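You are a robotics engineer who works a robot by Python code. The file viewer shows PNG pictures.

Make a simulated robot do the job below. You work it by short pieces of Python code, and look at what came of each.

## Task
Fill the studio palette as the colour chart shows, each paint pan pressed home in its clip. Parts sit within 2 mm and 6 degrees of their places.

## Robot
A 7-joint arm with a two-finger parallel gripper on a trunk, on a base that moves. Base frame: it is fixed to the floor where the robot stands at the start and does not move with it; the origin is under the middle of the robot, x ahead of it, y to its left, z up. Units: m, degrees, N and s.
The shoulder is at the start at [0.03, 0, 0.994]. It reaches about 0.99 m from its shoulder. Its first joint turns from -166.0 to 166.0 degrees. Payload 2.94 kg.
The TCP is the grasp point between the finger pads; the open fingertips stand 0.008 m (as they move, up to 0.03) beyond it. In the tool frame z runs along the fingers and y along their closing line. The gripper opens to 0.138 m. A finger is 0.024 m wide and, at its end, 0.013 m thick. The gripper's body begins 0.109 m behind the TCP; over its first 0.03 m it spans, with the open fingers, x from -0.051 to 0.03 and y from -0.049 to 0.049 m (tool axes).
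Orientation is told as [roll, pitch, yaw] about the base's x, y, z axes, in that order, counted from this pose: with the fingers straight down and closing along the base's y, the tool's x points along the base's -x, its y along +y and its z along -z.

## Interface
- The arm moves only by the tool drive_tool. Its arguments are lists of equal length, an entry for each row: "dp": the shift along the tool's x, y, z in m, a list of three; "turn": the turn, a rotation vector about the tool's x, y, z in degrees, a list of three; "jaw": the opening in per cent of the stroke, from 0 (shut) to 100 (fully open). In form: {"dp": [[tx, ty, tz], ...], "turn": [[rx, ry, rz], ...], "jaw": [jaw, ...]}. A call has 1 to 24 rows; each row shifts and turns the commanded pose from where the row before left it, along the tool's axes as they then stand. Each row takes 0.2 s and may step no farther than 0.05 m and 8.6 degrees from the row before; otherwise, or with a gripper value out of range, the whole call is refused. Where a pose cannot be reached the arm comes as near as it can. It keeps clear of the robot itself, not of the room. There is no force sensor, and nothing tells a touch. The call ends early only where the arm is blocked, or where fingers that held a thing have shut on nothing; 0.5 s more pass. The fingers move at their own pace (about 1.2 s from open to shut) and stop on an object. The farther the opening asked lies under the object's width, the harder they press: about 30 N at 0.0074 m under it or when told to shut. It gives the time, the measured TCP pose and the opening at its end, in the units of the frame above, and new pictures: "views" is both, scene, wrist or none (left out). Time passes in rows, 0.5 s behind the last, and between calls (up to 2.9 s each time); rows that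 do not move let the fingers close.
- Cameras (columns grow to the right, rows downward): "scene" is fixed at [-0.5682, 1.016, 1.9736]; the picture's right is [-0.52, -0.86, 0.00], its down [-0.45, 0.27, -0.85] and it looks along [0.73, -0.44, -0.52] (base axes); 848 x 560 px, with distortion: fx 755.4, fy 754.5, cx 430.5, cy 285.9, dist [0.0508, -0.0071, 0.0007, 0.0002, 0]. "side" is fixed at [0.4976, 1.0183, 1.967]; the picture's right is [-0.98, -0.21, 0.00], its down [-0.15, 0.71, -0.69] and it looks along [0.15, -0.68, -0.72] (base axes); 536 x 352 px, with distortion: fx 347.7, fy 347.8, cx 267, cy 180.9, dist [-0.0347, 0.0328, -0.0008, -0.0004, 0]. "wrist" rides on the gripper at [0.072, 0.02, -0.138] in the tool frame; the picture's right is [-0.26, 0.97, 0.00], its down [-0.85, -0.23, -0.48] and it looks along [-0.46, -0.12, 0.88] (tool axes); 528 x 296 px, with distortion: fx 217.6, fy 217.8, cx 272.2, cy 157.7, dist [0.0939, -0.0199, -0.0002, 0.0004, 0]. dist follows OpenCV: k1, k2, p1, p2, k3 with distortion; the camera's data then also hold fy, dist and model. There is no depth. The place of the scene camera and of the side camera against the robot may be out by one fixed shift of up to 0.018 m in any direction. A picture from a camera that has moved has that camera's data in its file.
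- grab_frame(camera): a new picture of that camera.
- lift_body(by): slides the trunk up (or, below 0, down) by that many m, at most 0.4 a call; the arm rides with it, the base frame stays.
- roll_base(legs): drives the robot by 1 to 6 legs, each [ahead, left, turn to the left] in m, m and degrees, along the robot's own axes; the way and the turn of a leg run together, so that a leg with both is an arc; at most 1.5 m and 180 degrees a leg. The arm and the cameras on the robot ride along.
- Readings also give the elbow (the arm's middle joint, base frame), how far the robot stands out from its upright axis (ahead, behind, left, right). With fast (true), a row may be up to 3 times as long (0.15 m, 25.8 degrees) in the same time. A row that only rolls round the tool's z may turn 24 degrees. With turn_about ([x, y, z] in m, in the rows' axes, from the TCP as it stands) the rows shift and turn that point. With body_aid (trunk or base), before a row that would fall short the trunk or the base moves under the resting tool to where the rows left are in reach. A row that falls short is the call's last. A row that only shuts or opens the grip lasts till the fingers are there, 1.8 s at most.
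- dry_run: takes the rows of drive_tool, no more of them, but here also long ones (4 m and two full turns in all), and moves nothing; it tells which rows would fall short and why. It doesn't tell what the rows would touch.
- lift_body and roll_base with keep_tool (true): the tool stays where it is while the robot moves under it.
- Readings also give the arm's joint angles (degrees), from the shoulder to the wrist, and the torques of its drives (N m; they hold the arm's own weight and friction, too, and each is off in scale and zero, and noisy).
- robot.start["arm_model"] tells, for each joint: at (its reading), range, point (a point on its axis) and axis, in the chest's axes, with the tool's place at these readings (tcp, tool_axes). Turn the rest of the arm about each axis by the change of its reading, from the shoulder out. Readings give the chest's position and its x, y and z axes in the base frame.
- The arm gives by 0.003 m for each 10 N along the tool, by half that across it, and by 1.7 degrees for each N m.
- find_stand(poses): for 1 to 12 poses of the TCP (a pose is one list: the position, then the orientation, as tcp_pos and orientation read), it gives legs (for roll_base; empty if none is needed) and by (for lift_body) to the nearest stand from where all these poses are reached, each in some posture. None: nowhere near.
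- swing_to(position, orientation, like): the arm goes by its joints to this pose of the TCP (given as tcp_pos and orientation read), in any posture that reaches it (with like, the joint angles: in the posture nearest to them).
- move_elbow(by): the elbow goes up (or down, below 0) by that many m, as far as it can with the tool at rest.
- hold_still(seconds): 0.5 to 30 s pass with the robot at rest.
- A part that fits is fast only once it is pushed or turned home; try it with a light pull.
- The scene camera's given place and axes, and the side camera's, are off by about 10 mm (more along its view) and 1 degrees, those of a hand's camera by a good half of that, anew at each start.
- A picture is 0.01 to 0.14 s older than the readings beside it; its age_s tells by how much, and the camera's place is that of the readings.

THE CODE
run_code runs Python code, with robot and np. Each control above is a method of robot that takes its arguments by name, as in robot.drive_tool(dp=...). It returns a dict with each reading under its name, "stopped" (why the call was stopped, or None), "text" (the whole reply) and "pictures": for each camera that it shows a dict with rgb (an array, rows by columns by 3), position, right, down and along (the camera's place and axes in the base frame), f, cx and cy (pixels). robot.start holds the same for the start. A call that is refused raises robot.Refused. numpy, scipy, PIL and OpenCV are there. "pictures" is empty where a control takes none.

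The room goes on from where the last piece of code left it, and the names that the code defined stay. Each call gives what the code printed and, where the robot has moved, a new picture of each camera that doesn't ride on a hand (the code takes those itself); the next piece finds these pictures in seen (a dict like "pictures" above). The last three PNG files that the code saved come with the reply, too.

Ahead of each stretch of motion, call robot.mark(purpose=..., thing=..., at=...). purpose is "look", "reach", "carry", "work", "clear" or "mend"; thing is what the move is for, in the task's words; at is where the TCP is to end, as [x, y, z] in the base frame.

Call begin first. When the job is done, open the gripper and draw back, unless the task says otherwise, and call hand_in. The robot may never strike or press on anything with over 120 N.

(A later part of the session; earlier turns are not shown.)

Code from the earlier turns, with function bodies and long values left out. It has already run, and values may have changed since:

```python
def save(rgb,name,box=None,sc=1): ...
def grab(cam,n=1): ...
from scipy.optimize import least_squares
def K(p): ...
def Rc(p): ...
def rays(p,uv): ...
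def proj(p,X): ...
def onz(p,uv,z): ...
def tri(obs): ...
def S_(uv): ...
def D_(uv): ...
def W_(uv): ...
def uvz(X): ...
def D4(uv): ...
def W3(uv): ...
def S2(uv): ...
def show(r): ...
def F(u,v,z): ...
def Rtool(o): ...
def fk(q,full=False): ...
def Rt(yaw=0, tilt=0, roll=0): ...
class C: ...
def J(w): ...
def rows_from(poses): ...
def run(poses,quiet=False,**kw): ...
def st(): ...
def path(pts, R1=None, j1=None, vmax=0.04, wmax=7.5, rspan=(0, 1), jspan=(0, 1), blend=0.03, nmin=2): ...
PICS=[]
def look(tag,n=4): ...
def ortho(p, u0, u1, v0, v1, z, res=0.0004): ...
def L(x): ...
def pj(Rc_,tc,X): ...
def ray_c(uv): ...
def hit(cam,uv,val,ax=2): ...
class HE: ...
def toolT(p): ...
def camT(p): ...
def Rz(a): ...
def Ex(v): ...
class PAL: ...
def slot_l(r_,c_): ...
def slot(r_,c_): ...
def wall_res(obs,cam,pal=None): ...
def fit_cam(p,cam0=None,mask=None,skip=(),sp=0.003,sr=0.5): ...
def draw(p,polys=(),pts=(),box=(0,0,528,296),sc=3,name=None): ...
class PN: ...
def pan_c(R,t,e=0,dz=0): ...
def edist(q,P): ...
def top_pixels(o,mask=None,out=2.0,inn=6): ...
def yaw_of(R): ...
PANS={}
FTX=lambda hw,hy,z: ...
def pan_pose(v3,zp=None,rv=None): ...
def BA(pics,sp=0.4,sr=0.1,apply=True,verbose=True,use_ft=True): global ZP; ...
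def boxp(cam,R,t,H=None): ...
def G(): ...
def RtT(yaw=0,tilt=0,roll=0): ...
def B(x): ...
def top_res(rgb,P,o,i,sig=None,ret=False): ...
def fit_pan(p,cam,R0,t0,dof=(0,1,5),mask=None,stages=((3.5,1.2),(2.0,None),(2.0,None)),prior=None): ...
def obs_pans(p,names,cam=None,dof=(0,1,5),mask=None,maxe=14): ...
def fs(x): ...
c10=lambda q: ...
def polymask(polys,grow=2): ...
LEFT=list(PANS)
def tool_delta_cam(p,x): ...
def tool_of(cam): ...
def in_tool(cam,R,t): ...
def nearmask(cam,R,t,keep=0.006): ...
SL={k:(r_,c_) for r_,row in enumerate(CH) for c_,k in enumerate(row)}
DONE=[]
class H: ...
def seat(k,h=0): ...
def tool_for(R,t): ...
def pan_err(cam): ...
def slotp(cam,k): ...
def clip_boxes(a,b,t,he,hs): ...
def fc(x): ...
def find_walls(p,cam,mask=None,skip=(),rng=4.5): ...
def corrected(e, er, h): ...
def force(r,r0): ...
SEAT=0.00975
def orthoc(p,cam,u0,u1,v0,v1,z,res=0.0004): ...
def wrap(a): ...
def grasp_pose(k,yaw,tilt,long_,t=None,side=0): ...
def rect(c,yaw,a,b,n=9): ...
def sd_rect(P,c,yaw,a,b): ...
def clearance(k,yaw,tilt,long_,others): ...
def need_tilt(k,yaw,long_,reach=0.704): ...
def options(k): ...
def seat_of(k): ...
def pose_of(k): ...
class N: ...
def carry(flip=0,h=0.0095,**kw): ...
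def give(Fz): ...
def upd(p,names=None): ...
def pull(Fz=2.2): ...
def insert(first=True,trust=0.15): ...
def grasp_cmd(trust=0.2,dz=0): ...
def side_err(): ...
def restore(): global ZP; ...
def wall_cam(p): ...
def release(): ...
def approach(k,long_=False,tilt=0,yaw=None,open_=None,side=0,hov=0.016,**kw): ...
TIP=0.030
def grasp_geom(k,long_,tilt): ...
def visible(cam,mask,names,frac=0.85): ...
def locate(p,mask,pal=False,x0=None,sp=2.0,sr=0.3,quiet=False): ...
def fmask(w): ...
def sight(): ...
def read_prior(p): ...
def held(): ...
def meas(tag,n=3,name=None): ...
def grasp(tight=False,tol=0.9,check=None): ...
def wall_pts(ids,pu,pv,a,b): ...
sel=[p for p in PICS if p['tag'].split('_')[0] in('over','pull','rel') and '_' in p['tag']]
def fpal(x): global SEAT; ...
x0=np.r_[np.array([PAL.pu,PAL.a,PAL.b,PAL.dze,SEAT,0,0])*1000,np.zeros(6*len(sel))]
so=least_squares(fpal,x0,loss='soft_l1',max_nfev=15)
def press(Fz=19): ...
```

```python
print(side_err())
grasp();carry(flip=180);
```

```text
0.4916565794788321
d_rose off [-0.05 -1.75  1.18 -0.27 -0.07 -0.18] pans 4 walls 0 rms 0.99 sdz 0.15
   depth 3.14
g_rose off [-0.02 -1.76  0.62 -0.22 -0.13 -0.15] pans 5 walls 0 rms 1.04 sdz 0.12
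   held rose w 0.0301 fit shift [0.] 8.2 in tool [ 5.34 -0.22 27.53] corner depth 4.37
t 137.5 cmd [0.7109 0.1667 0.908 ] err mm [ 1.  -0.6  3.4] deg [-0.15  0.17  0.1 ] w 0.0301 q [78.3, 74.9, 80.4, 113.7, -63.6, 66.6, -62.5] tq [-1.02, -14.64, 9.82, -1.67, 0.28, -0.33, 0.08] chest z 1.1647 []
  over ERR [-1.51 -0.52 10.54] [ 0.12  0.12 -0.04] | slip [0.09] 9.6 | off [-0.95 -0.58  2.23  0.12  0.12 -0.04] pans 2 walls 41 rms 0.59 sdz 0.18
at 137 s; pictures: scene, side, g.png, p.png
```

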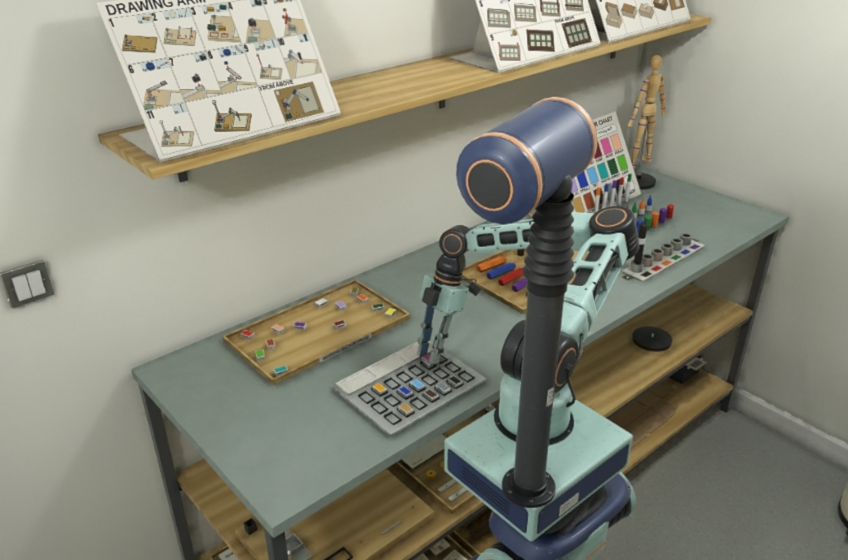

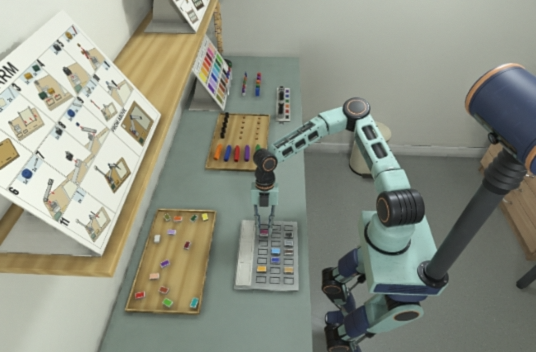

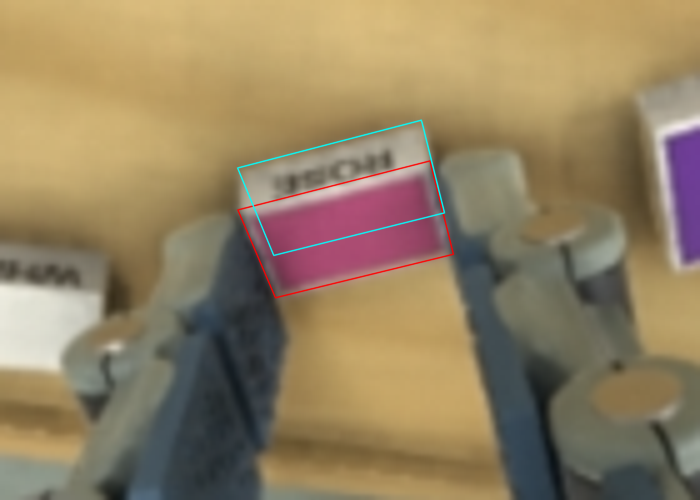

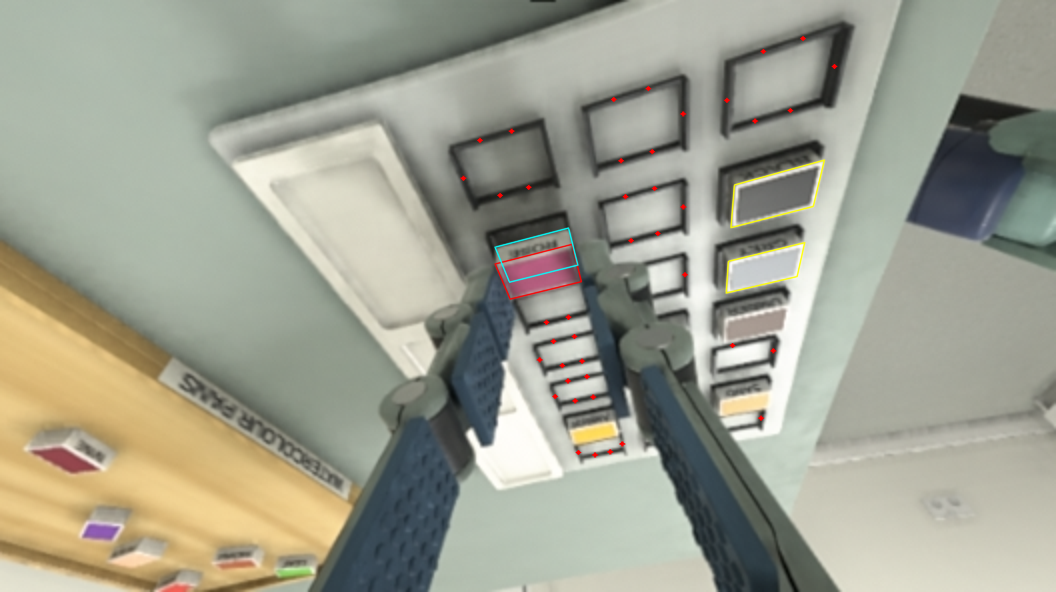

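```python
insert(trust=0.55);pull();release()
```

```text
mouth ERR [-0.26 -0.33  6.28] [ 0.07  0.06 -0.07] | slip [-0.29] 9.0 | off [-0.53 -0.68  1.24  0.09  0.08 -0.11] pans 3 walls 42 rms 0.84 sdz 0.17
  mouth ERR [-0.31  0.98  3.57] [-0.    0.02 -0.04] | slip [-0.24] 8.8 | off [-0.78  0.41  1.52  0.03  0.06 -0.1 ] pans 2 walls 40 rms 0.65 sdz 0.17
  mouth ERR [0.08 0.43 3.68] [ 0.03 -0.01 -0.07] | slip [-0.21] 8.3 | off [-0.65  0.57  2.19  0.07  0.03 -0.14] pans 3 walls 38 rms 0.73 sdz 0.18
  press ERR [-0.21 -0.04  0.04] [ 0.12 -0.11 -0.09] | slip [-0.16] 7.1 | off [-0.95 -0.49  7.67  0.16 -0.06 -0.16] pans 3 walls 40 rms 0.85 sdz 0.19
    press force [-2.  -2.  15.1]
  pull ERR [-0.17 -0.05  0.04] [ 0.13 -0.05 -0.06] | slip [-0.12] 7.4 | off [-0.88  0.36  1.81  0.17 -0.   -0.14] pans 3 walls 39 rms 0.88 sdz 0.19
    pull force [-0.6  1.9 -2.1] moved [ 0.04 -0.01 -0.  ] held back -0.38
  released rose w 0.0337 pan off seat [-0.03  0.11  0.68] 7.6 off [-0.51 -0.49  1.81  0.12 -0.01 -0.14] pans 3 walls 38 rms 0.76 sdz 0.16
at 142 s; pictures: scene, side, p.png
```

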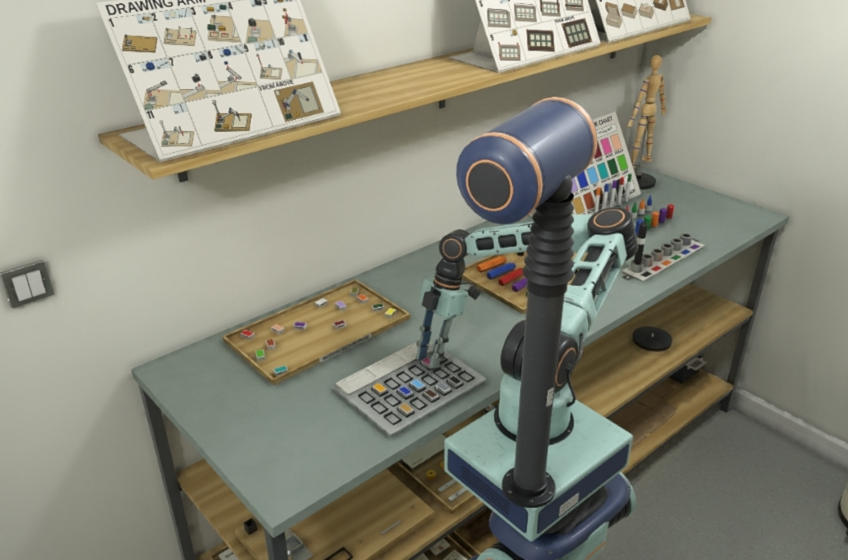

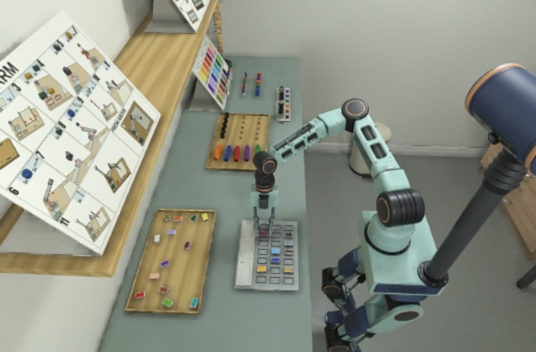

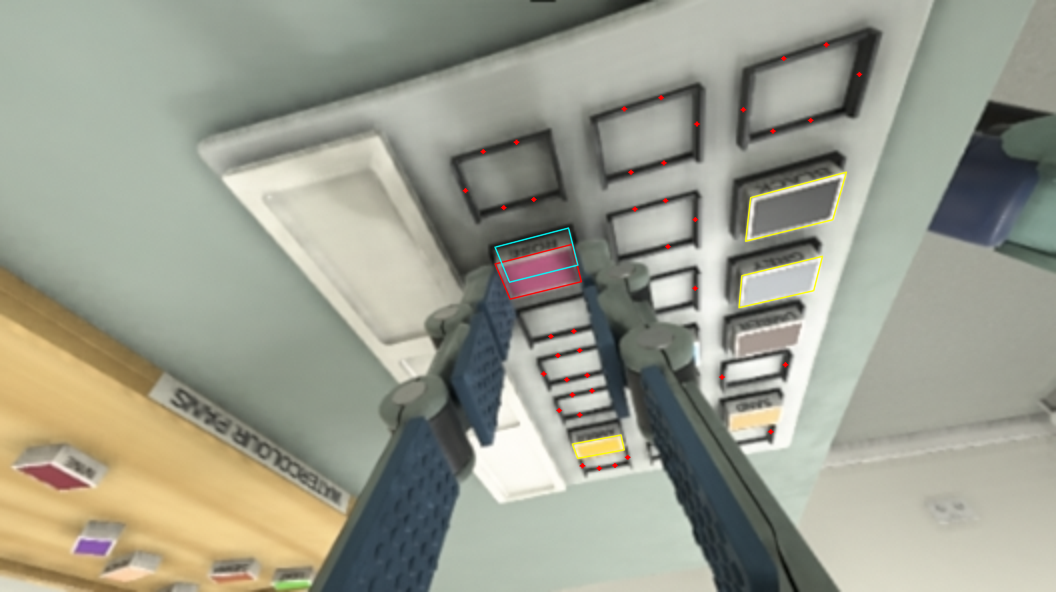

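```python
OFFT=np.array([0.5,-1.4,0.8,-0.22,0,-0.3]);OFFP=np.array([-0.1,0,1.5])
approach('white',long_=True,tilt=22.5);print(side_err())
```

```text
t 146.0 cmd [1.1061 0.2077 0.9111] err mm [ 0.3  0.2 -0.5] deg [ 0.13 -0.01  0.11] w 0.0388 q [19.3, 82.7, 61.8, 31.7, -62.7, 59.4, 1.8] tq [-0.3, -25.49, 4.98, -4.33, -0.16, -0.72, 0.05] chest z 1.1636 []
h_white off [-0.65 -1.47 -1.27  0.01 -0.12 -0.18] pans 5 walls 0 rms 0.76 sdz 0.09
   target white [ 0.11  0.09 -0.81] 8.2 [225. 224. 214.]
0.148981701601783
at 146 s; pictures: scene, side, h.png
```

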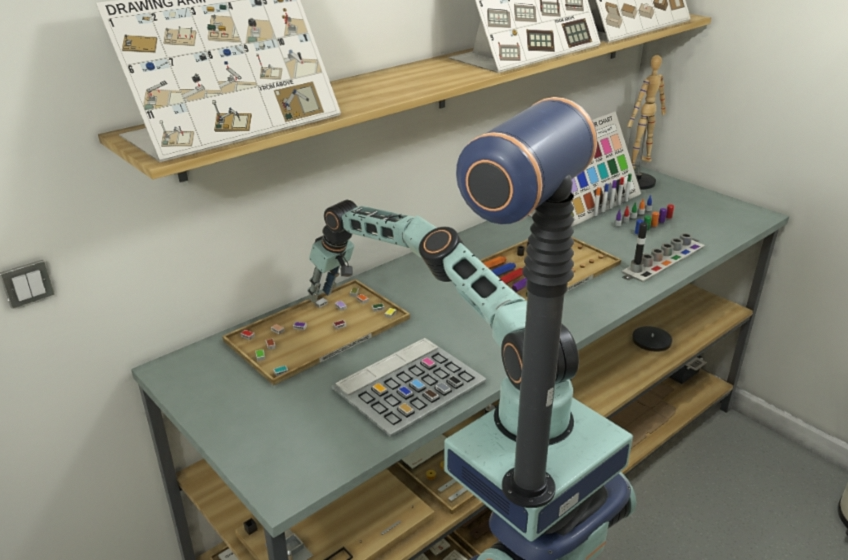

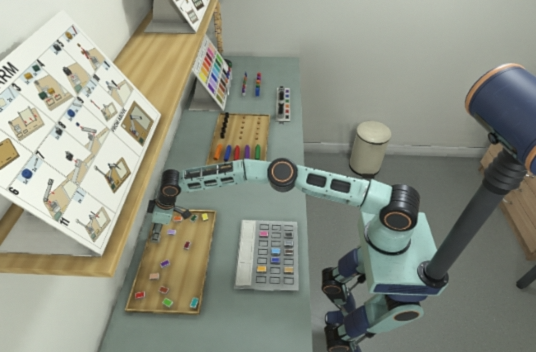

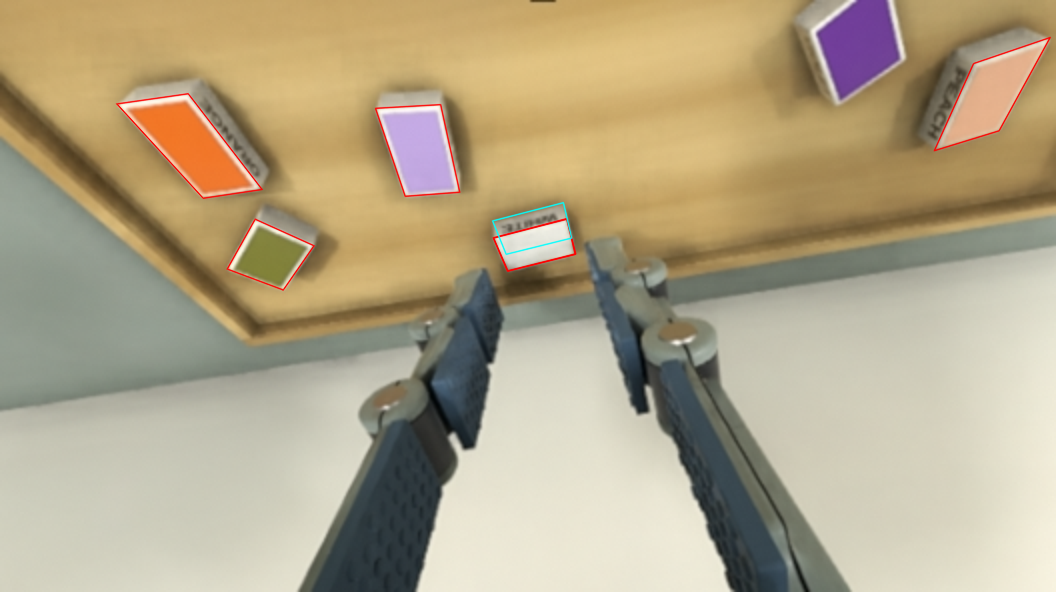

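```python
grasp();carry(flip=180);
```

```text
d_white off [-0.04 -2.67 -0.02 -0.3  -0.09 -0.21] pans 3 walls 0 rms 0.45 sdz 0.28
   depth 4.0
g_white off [-0.06 -2.54 -0.44 -0.19  0.05 -0.23] pans 3 walls 0 rms 0.52 sdz 0.28
   held white w 0.0302 fit shift [0.19] 14.5 in tool [ 7.31 -0.22 27.14] corner depth 4.43
t 151.7 cmd [0.6172 0.1292 0.9076] err mm [0.9 2.5 3.5] deg [0.01 0.17 0.01] w 0.0302 q [96.9, 77.5, 82.4, 124.0, -61.9, 68.4, -71.0] tq [-0.58, -13.26, 9.24, -1.12, 0.45, -0.33, 0.04] chest z 1.1636 []
  over ERR [-0.76  0.79 10.03] [0.27 0.16 0.07] | slip [-0.07] 9.9 | off [-0.78  0.65  2.01  0.27  0.16  0.07] pans 1 walls 24 rms 0.56 sdz 0.48
at 152 s; pictures: scene, side, g.png, p.png
```

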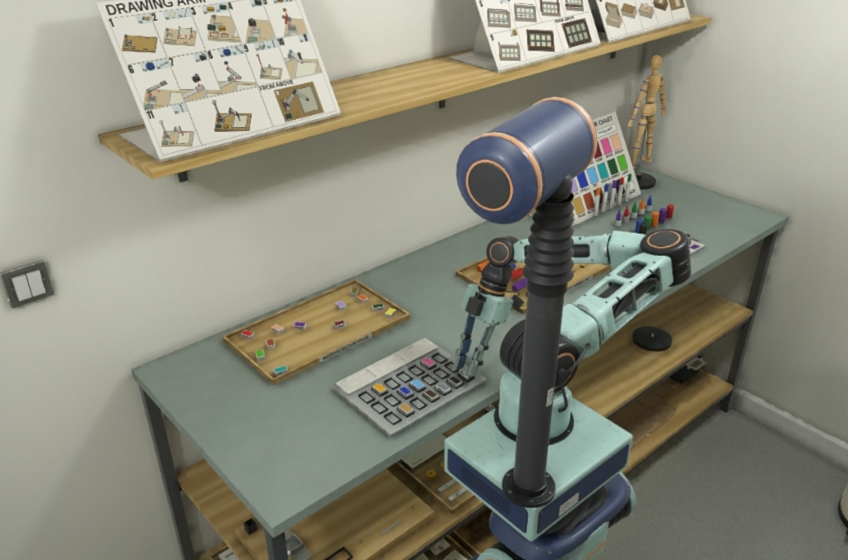

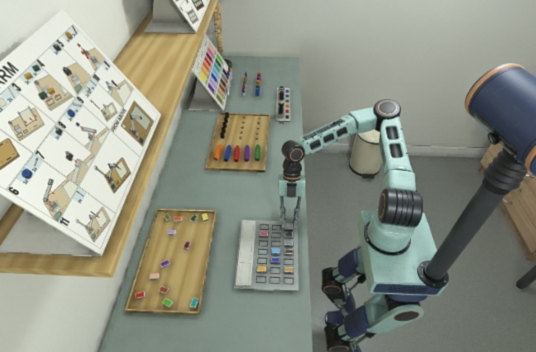

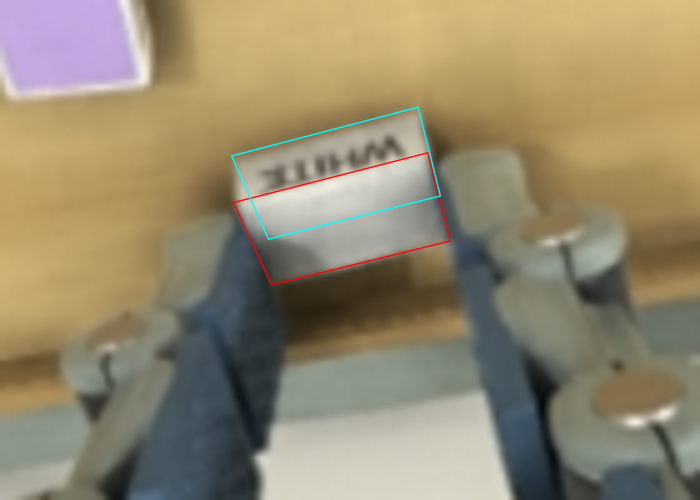

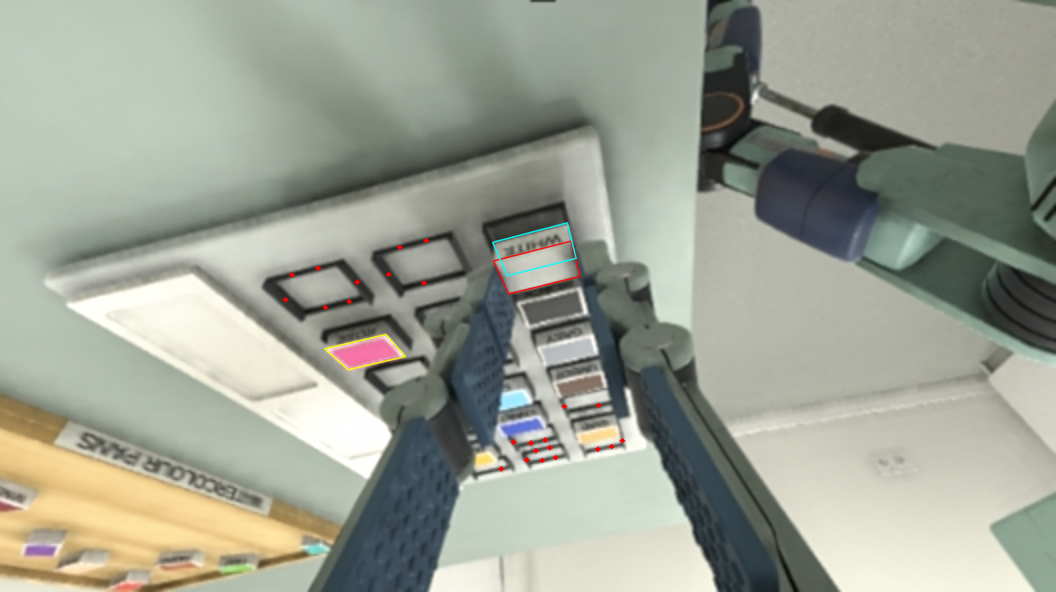

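```python
def visible(cam,mask,names,frac=0.6):
    out=[]
    for k in names:
        R,t=pose_of(k);c=(t-cam[1])@cam[0]
        if c[2]<0.03 or np.hypot(*c[:2])/c[2]>1.3: continue
        q=pj(*cam,pan_c(R,t));P=np.round(np.array([np.linspace(q[i],q[(i+1)%4],12) for i in range(4)])).astype(int)
        ok=(P[...,0]>2)&(P[...,0]<525)&(P[...,1]>3)&(P[...,1]<293)
        ok&=~mask[np.clip(P[...,1],0,295),np.clip(P[...,0],0,527)];m=ok.mean(1)
        if ok.mean()>=frac and max(m[0],m[2])>0.7 and max(m[1],m[3])>0.7:out.append(k)
    return out
for k in['sky','ochre','rose']:
    d=[read_prior(p)-p['x'][:3] for p in PICS if p['tag'].endswith(k) and p['tag'][1]!='_'];print(k,np.round(np.mean(d,0),2),np.round(np.std(d,0),2))
meas('over',name='p.png');print(read_prior(PICS[-1]))
insert(trust=0.5);pull();release()
```

```text
sky [ 1.   -1.05 -0.54] [0.27 0.65 0.3 ]
ochre [ 0.64  0.19 -0.54] [0.41 0.28 0.44]
rose [ 1.25 -0.93 -0.57] [0.25 0.68 0.29]
  over ERR [-0.92  0.53 10.55] [0.25 0.3  0.07] | slip [-0.07] 9.4 | off [-0.87  0.41  2.54  0.25  0.3   0.07] pans 4 walls 24 rms 0.76 sdz 0.22
[ 0.4841 -0.031   1.9873]
  mouth ERR [-0.03  0.25  6.91] [0.16 0.26 0.04] | slip [0.05] 8.5 | off [-0.38  0.38  2.12  0.23  0.37  0.05] pans 5 walls 25 rms 0.88 sdz 0.20
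  mouth ERR [-0.09 -0.38  3.48] [ 0.11  0.21 -0.01] | slip [-0.1] 8.0 | off [-0.46 -0.06  2.31  0.23  0.37  0.01] pans 6 walls 23 rms 0.99 sdz 0.18
  press ERR [ 0.19 -0.94  1.02] [-0.02  0.24  0.05] | slip [-0.01] 7.8 | off [-0.22 -1.78  8.63  0.1   0.41  0.07] pans 6 walls 22 rms 0.87 sdz 0.17
    press force [-1.4 -5.6 19.6]
Traceback (most recent call last):
  File "code72", line 15, in <module>
    insert(trust=0.5);pull();release()
    ~~~~~~^^^^^^^^^^^
  File "code42", line 26, in insert
    press()
    ~~~~~^^
  File "code67", line 8, in press
    assert abs(H.e1[2]-0.2)<0.9 and np.abs(H.e1[:2]).max()<0.55,'not seated'
           ^^^^^^^^^^^^^^^^^^^^^^^^^^^^^^^^^^^^^^^^^^^^^^^^^^^^
AssertionError: not seated
at 154 s; pictures: scene, side, p.png
```

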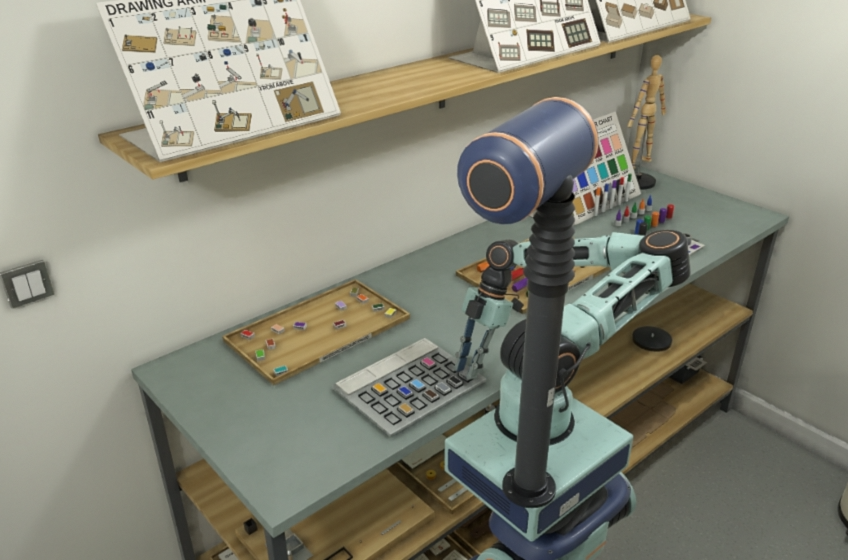

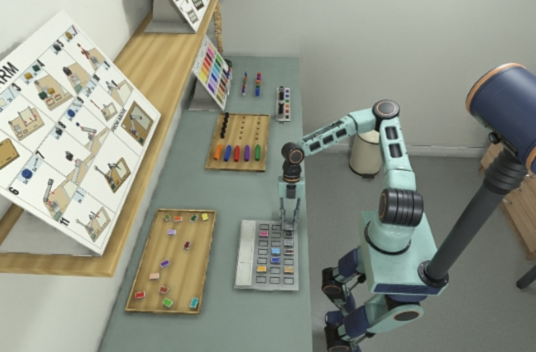

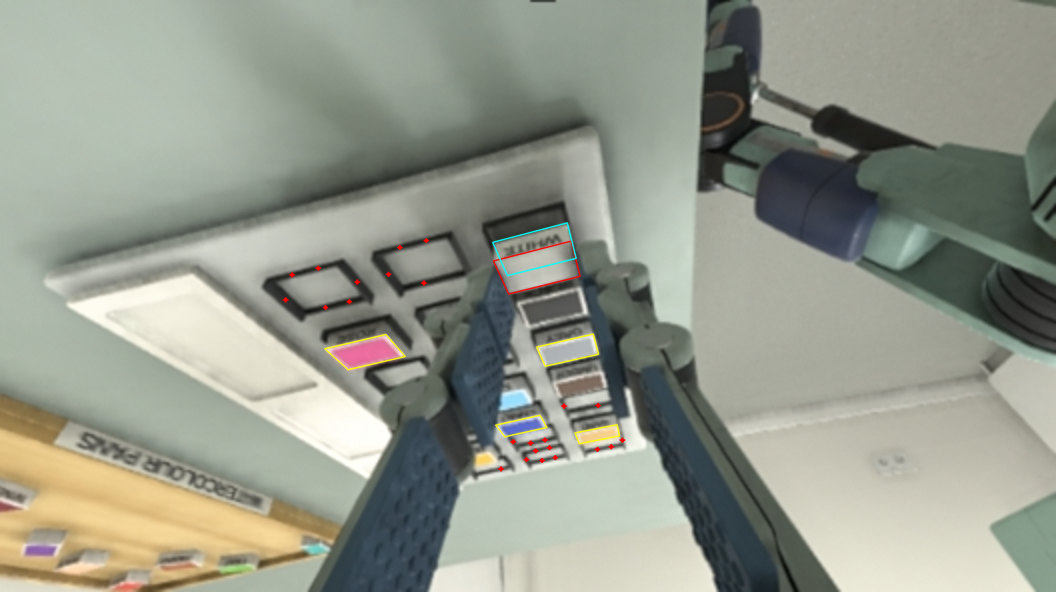

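```python
H.ps=H.ps+B([0.00024,-0.0008,0])
pull();release()
```

```text
pull ERR [ 0.19 -1.01  1.03] [0.04 0.33 0.09] | slip [-0.01] 7.8 | off [-0.4  -0.01  1.96  0.15  0.5   0.11] pans 6 walls 20 rms 0.91 sdz 0.18
    pull force [ 0.4  0.  -0.8] moved [ 0.01 -0.07  0.  ] held back -0.35
  released white w 0.034 pan off seat [ 0.35  0.33 -0.58] 7.4 off [-0.29  0.2   1.93  0.15  0.14  0.11] pans 6 walls 20 rms 0.87 sdz 0.17
at 156 s; pictures: scene, side, p.png
```

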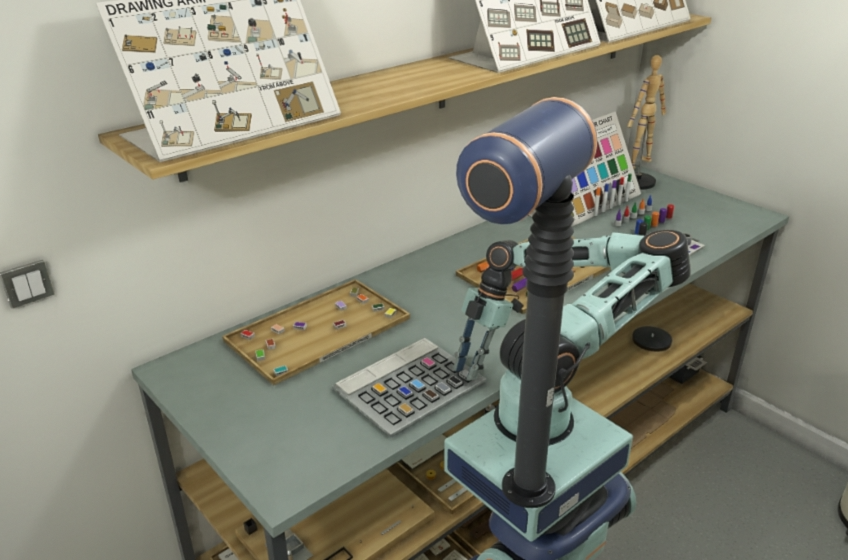

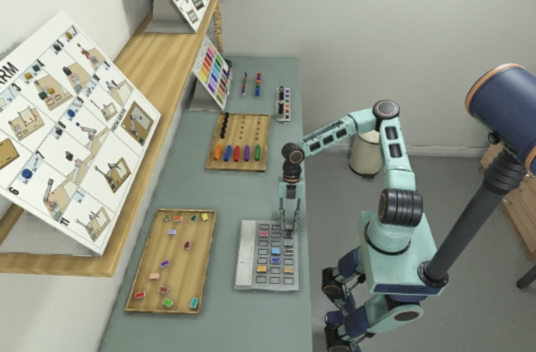

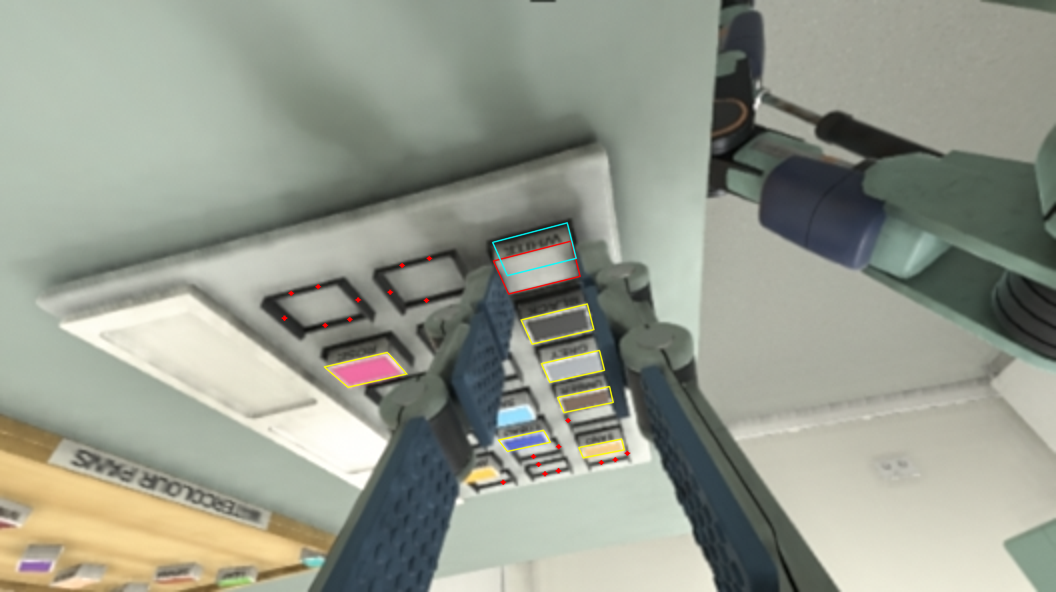

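```python
GEO={'scarlet':(0.0063,0.0075)}
_gg=grasp_geom
def grasp_geom(k,long_,tilt): return GEO.get(k) or _gg(k,long_,tilt)
def press(Fz=19):
    e,er=H.e,H.er;H.rfree=C.r
    ps_,R_=corrected(e*[.5,.6,1],er*0,0);H.ps=ps_
    robot.mark(purpose='work',thing=H.k+' paint pan',at=L(ps_))
    run([(ps_+[0,0,h/1000],R_,0) for h in(2.2,0.4) if h<e[2]]+[(ps_+give(-Fz*.5),R_,0),(ps_+give(-Fz),R_,0)],quiet=True)
    H.e1,_=meas('press');f1=force(C.r,H.rfree)
    los=PICS[-1]['cam'][1]-seat(H.k)[1];lat=H.e1[:2]-los[:2]/los[2]*H.e1[2]
    print('    press force',np.round(f1,1),'off the line of sight',np.round(lat,2))
    H.ps=H.ps+B(np.r_[H.e1[:2]-e[:2]*[.5,.4],0]/1000*0.8)
    assert abs(H.e1[2]-0.25)<1.0 and np.abs(lat).max()<0.55,'not seated'
print(options('scarlet'))
approach('scarlet',tilt=24.5,open_=0.027);print(side_err())
```

```text
[('short', 18, 24.0, [('back', 16.3), ('back', 7.0)])]
t 160.2 cmd [1.1    0.4302 0.9086] err mm [ 1.3 -1.9  1.8] deg [ 0.06  0.29 -0.38] w 0.027 q [2.8, 83.5, 62.8, 31.1, -66.7, 57.9, 9.0] tq [-0.24, -25.31, 4.78, -4.24, -0.2, -0.79, 0.09] chest z 1.165 []
h_scarlet off [ 1.1  -2.6  -0.29 -0.32 -0.13 -0.74] pans 4 walls 0 rms 0.85 sdz 0.17
   target scarlet [0.12 0.18 0.15] 7.9 [169.  56.  48.]
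-1.871819602885019
at 160 s; pictures: scene, side, h.png
```

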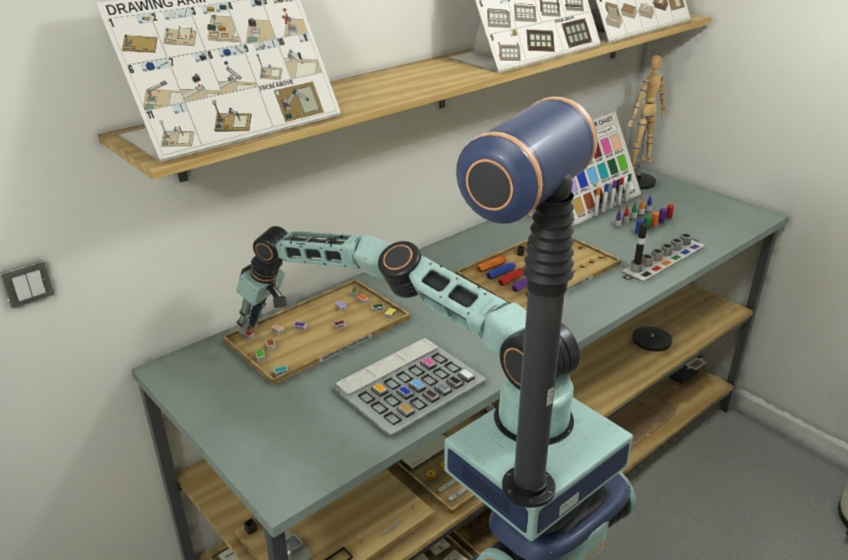

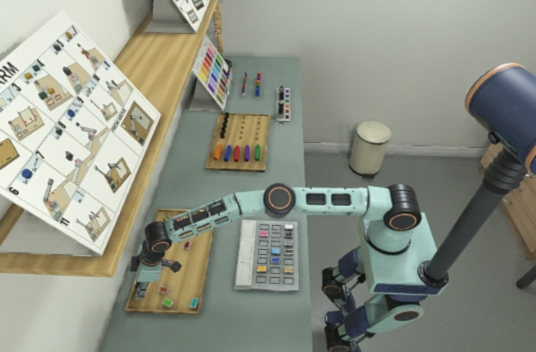

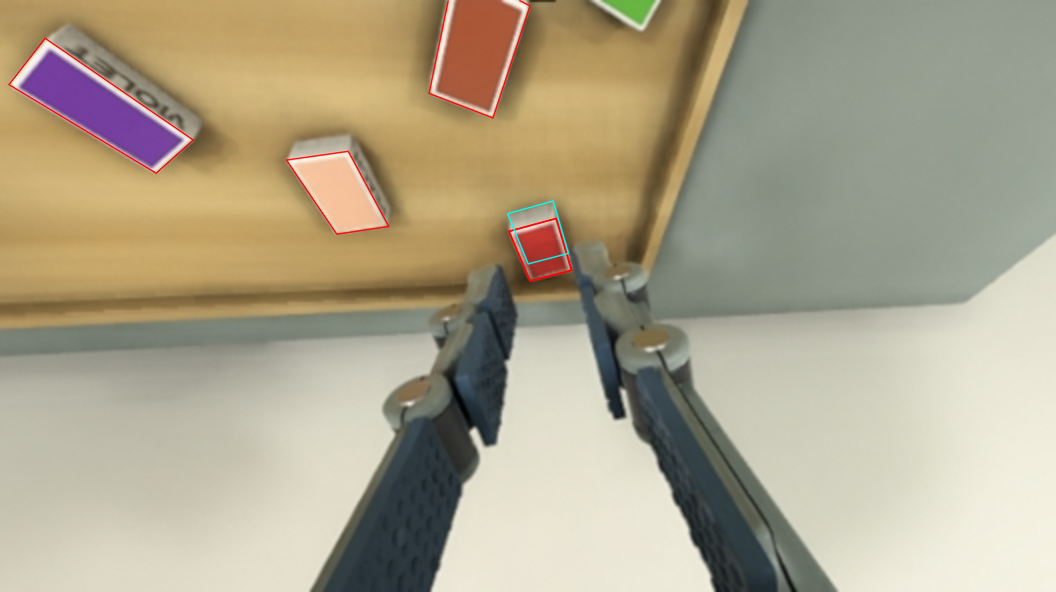

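```python
def blend_pans(p,g=0.7):
    for k,q in p['pobs'].items():
        X=hit(p['cam'],q,pan_pose(PANS[k])[1][2]);d=X[0]-X[1];n=np.r_[X.mean(0)[:2],np.degrees(np.arctan2(d[1],d[0]))];dd=n-PANS[k];dd[2]=wrap(dd[2]);PANS[k]=PANS[k]+g*dd
def grasp(tight=False,tol=0.9,check=None,trust=0.3):
    dep=grasp_geom(N.k,N.long,N.tilt)[0]
    if len(N.pic['pobs'])>=3:blend_pans(N.pic)
    if tight:
        for dz in [0.0045,0.003]:
            p_,R_=grasp_cmd(trust,dep+dz);run(path([p_],R_,vmax=0.008,nmin=1),quiet=True);sight();trust=0.7
            print('   side err',round(side_err(),2))
            if abs(side_err())<tol:break
    check=(N.long or N.tilt>20) if check is None else check
    p_,R_=grasp_cmd(trust,0.0003 if check else 0)
    ps=path([p_],R_,vmax=0.012 if not tight else 0.008)
    if check:
        run(ps,quiet=True);p=look('d_'+N.k,3)
        cam=locate(p,fmask(p['w']),x0=np.r_[0.7*read_prior(p)+0.3*N.xe[:3],N.xe[3:]],sp=np.array([.6,.7,.35]),sr=0.15);N.xe=p['x']
        Q,s_=tool_of(cam);d=(N.t-s_-Q@[.012,0,TIP])@N.R[:,2];print('   depth',round(d*1000,2))
        ps=[]
        if not (-0.0008<d-dep<0.0003 if N.long else 0.0052<d<0.0077): p_=p_+[0,0,d-dep+0.0002];ps=[(p_,R_,C.jaw)]
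    run(ps+[(p_,R_,0)],quiet=True)
    held()
def held():
    k=N.k;w=C.r['width']
    if k in LEFT:LEFT.remove(k)
    H.mask=fmask(w)
    p=look('g_'+k,3);xp=np.r_[0.7*read_prior(p)+0.3*N.xe[:3],N.xe[3:]];sp=np.array([.6,.7,.35,.15,.15,.15]);cam=locate(p,H.mask,x0=xp,sp=sp[:3],sr=0.15)
    for it in range(2):
        Q,s_=tool_of(cam)
        n=N.R[:,2];y=Q[:,1];n=n-y*(n@y);n/=np.linalg.norm(n);ax=np.cross(y,n);R=np.c_[ax,y,n]
        if N.long: R=R@Rz(90)
        t=N.t-y*((N.t-s_)@y+0.00022)
        R2,t2,x,e,col=fit_pan(p,cam,R,t,dof=(1,) if N.long else (0,),mask=H.mask)
        if it==0:
            # the pan did not slide along the pads: one more tie for the hand's height
            px=pj(*cam,t2);x1=x
            def f(x):
                c=tool_delta_cam(p,x);o=[(x-xp)/sp,[(hit(c,px,t2[2])[0]-N.t)@ax/0.0002]]
                for j,q in p['pobs'].items():o.append((pj(*c,pan_c(*pose_of(j)))-q).ravel()/0.3)
                return np.concatenate(o)
            p['x']=least_squares(f,p['x'],loss='soft_l1').x;cam=p['cam']=tool_delta_cam(p,p['x'])
    H.R,H.t=in_tool(cam,R,t2);H.k=k;H.flip=0;H.long=N.long;H.tilt=N.tilt;H.pic=p
    H.t=HE.t+(H.t-HE.t)*1.0015;H.t[1]=-0.00022
    H.depth=(t2-s_-Q@[.012,0,TIP])@n*1000
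    print('   held',k,'w',w,'off',np.round(p['x'],2),'prior',np.round(xp[:3],2),'fit shift',np.round(x1,2),np.round(x,2),round(e,1),'in tool',np.round(H.t*1000,2),'corner depth',round(H.depth,2))
    draw(p,boxp(cam,R,t2),box=(200,90,340,190),sc=5,name='g.png')
    assert abs(w-(0.0302 if N.long else 0.0193))<0.0015 and np.abs(x).max()<0.8 and H.depth<(4.6 if N.long else 8.4)
OFFP=np.array([0.0,0,0.8])
grasp(trust=0.5);carry();
```

```text
d_scarlet off [ 2.06 -2.39  0.64 -0.44 -0.17 -0.83] pans 4 walls 0 rms 0.41 sdz 0.13
   depth 5.62
g_scarlet off [ 1.93 -2.49  1.   -0.34 -0.27 -0.31] pans 3 walls 0 rms 0.27 sdz 0.21
   held scarlet w 0.0192 off [ 2.01 -2.48  0.78 -0.42 -0.2  -0.33] prior [ 1.85 -2.07  1.29] fit shift [0.43] [0.26] 8.4 in tool [ 3.52 -0.22 28.05] corner depth 5.48
t 165.5 cmd [0.7031 0.2444 0.9075] err mm [1.5 0.7 1. ] deg [0.12 0.06 0.01] w 0.0192 q [57.9, 38.8, 59.7, 143.6, -114.3, 30.5, 98.7] tq [-1.03, -11.24, 4.53, -3.64, -0.34, 0.1, -0.05] chest z 1.1648 []
  over ERR [-0.2   0.58  9.94] [ 0.13 -0.22 -0.1 ] | slip [0.04] 10.8 | off [-0.3   0.54  1.2   0.13 -0.22 -0.1 ] pans 5 walls 45 rms 0.67 sdz 0.05
at 166 s; pictures: scene, side, g.png, p.png
```

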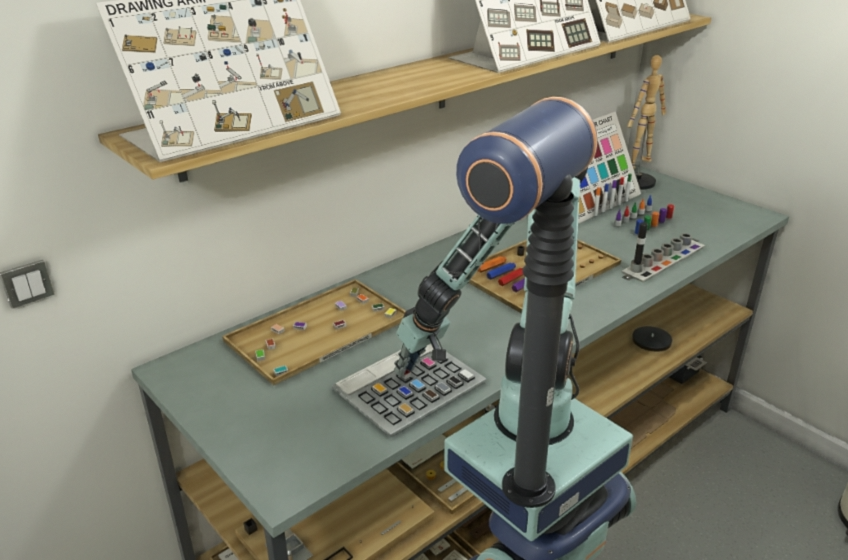

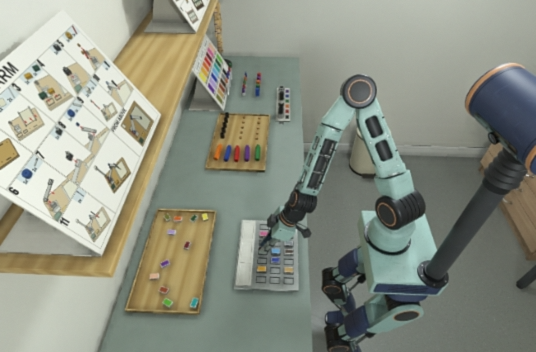

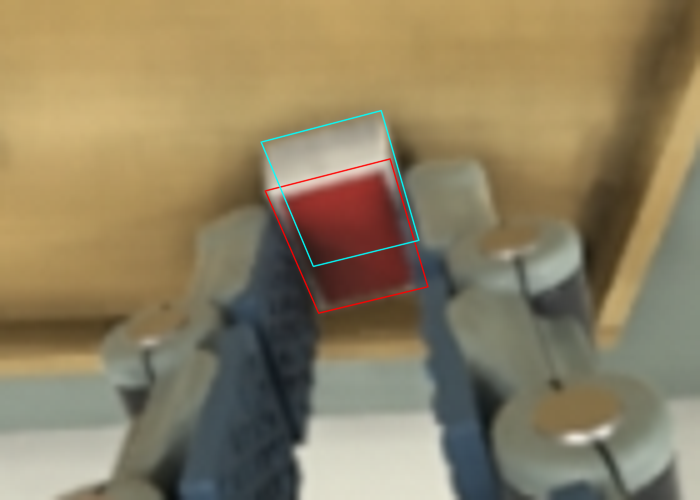

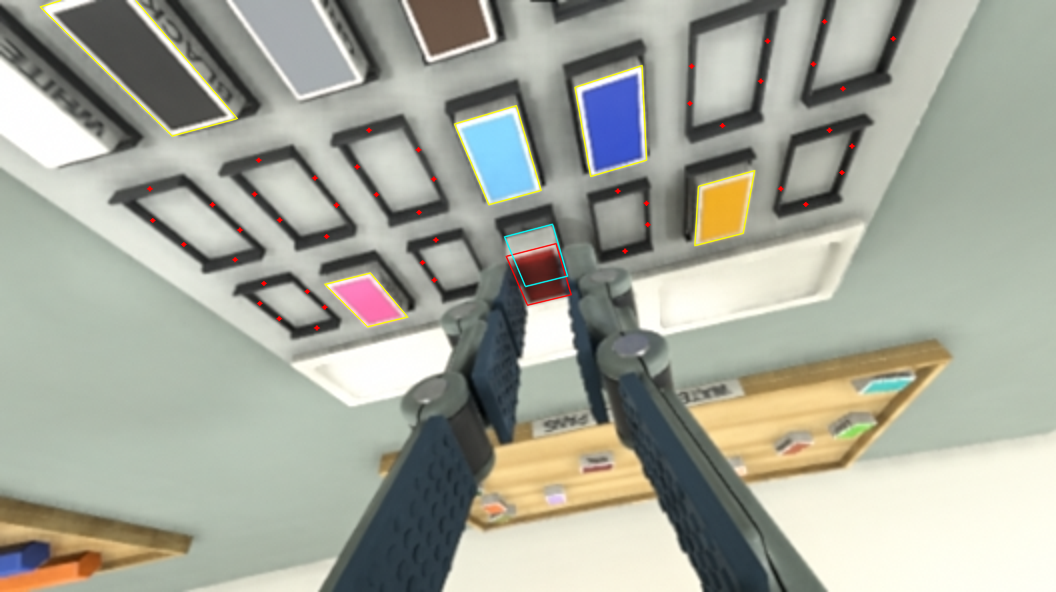

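```python
insert(trust=0.4);pull();release()
```

```text
mouth ERR [0.15 0.54 4.87] [ 0.09 -0.21 -0.07] | slip [0.01] 10.5 | off [-0.08  0.72  2.5   0.08 -0.36 -0.14] pans 5 walls 43 rms 0.69 sdz 0.05
    force [-1.4  0.5  2.2]
  mouth ERR [-0.38  0.34  1.7 ] [ 0.08  0.02 -0.2 ] | slip [-0.03] 10.4 | off [-0.41  0.95  0.93  0.09 -0.19 -0.29] pans 5 walls 45 rms 0.72 sdz 0.05
  press ERR [-0.68 -0.06  0.62] [ 0.09 -0.19 -0.09] | slip [-0.03] 10.4 | off [-2.07  0.73  6.73  0.11 -0.39 -0.17] pans 5 walls 43 rms 0.72 sdz 0.05
    press force [-4.6 -0.2 18.4] off the line of sight [-0.02 -0.15]
  pull ERR [-0.65 -0.1   0.61] [ 0.25 -0.06 -0.15] | slip [-0.02] 10.5 | off [-0.44  0.78  0.55  0.27 -0.27 -0.24] pans 5 walls 43 rms 0.74 sdz 0.05
    pull force [-0.1  1.4 -4.4] moved [ 0.03 -0.04 -0.  ] held back -0.37
  released scarlet w 0.0228 pan off seat [-0.12  0.04  0.54] 10.5 off [ 1.08 -0.89  1.74  0.27 -0.21 -0.29] pans 5 walls 44 rms 0.66 sdz 0.05
at 170 s; pictures: scene, side, p.png
```

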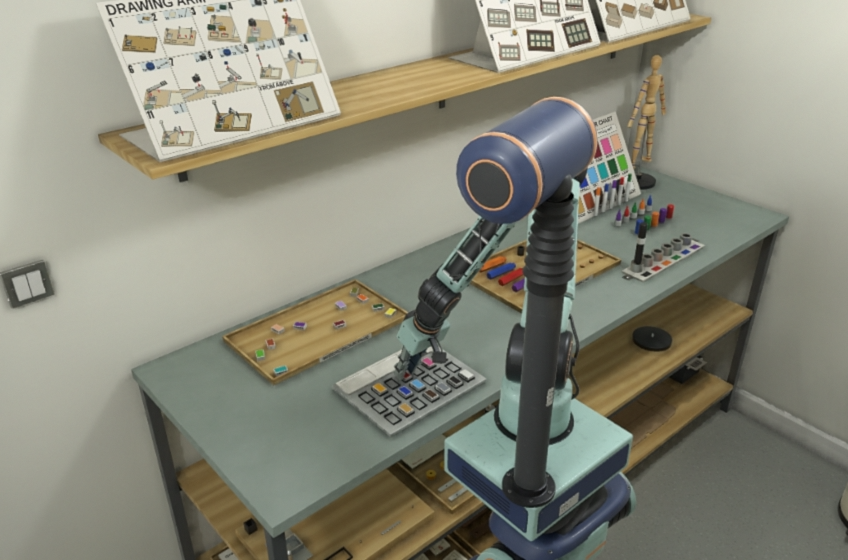

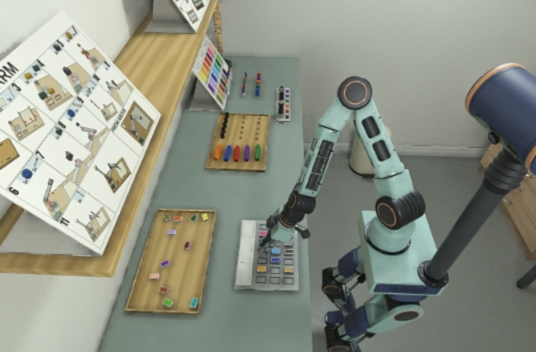

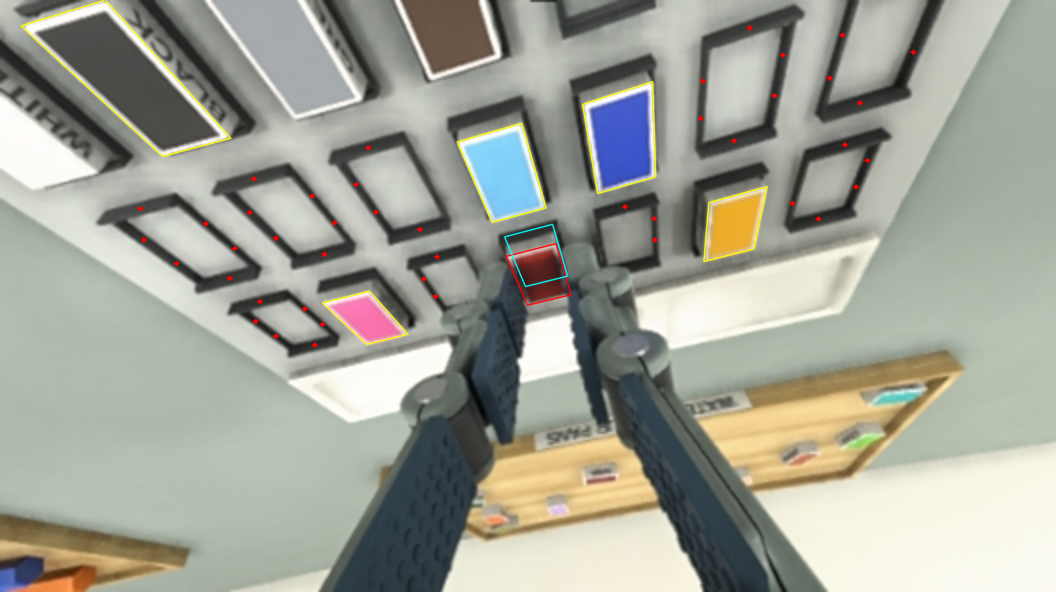

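```python
def release():
    k=H.k;p_=H.ps+[0,0,H.e1[2]/1000]+give(-2.5);r_,c_=SL[k]
    nb=[j for j in DONE if (abs(SL[j][0]-r_),abs(SL[j][1]-c_))==((1,0) if H.long else (0,1))]
    jr=J((0.0346 if nb else 0.038) if H.long else (0.0248 if nb else 0.029))
    robot.mark(purpose='clear',thing=k+' paint pan',at=L(p_+[0,0,0.012]))
    run([(p_,C.R,jr)]*3,quiet=True)
    p=look('rel_'+k,3);m=fmask(p['w']);cam=locate(p,m,pal=True,x0=H.x,quiet=True)
    R,t,x,e,col=fit_pan(p,cam,*seat_of(k),mask=m)
    print('  released',k,'w',p['w'],'pan off seat',np.round(x,2),round(e,1),p['info'])
    assert p['w']>(0.0325 if H.long else 0.0215) and np.abs(x[:2]).max()<0.55
    DONE.append(k);H.k=None
_held=held
def held():
    _held();H.t=HE.t+(H.t-HE.t)*1.002;H.t[1]=-0.00022
C.jaw=J(0.029)
OFFT=np.array([0.8,-1.9,0.4,-0.3,-0.1,-0.35]);OFFP=np.array([0.0,0.2,1.3])
approach('peach',tilt=16);print(side_err())
grasp();carry();
```

```text
t 173.3 cmd [1.074  0.3623 0.9079] err mm [0.9 0.5 1.8] deg [-0.06  0.06 -0.07] w 0.0287 q [6.3, 81.3, 59.1, 31.5, -62.1, 66.5, 11.8] tq [-0.52, -25.2, 4.48, -4.58, -0.21, -0.56, 0.05] chest z 1.1631 []
h_peach off [ 0.13 -1.89  0.81  0.01 -0.21 -0.29] pans 5 walls 0 rms 0.56 sdz 0.11
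   target peach [-0.18  0.1   0.55] 9.5 [211. 166. 134.]
-0.03593715156542345
g_peach off [ 1.2  -1.86  0.2  -0.12 -0.06 -0.41] pans 3 walls 0 rms 0.24 sdz 0.13
   held peach w 0.0192 off [ 1.19 -1.84  0.21 -0.12 -0.08 -0.41] prior [ 1.15 -1.66 -0.17] fit shift [-0.06] [-0.05] 11.1 in tool [ 1.28 -0.22 25.36] corner depth 7.61
t 178.6 cmd [0.7057 0.1328 0.9051] err mm [-0.7  3.7  2.5] deg [ 0.22  0.24 -0.08] w 0.0192 q [71.7, 41.0, 58.3, 132.1, -77.1, 27.8, 46.1] tq [-0.72, -12.25, 5.75, -3.98, -0.14, -0.26, -0.04] chest z 1.1638 []
  over ERR [-1.42  2.01 10.65] [-0.03 -0.38 -0.14] | slip [0.03] 11.5 | off [-1.59  2.23  2.41 -0.03 -0.38 -0.14] pans 3 walls 29 rms 0.68 sdz 0.18
at 179 s; pictures: scene, side, h.png, g.png, p.png
```

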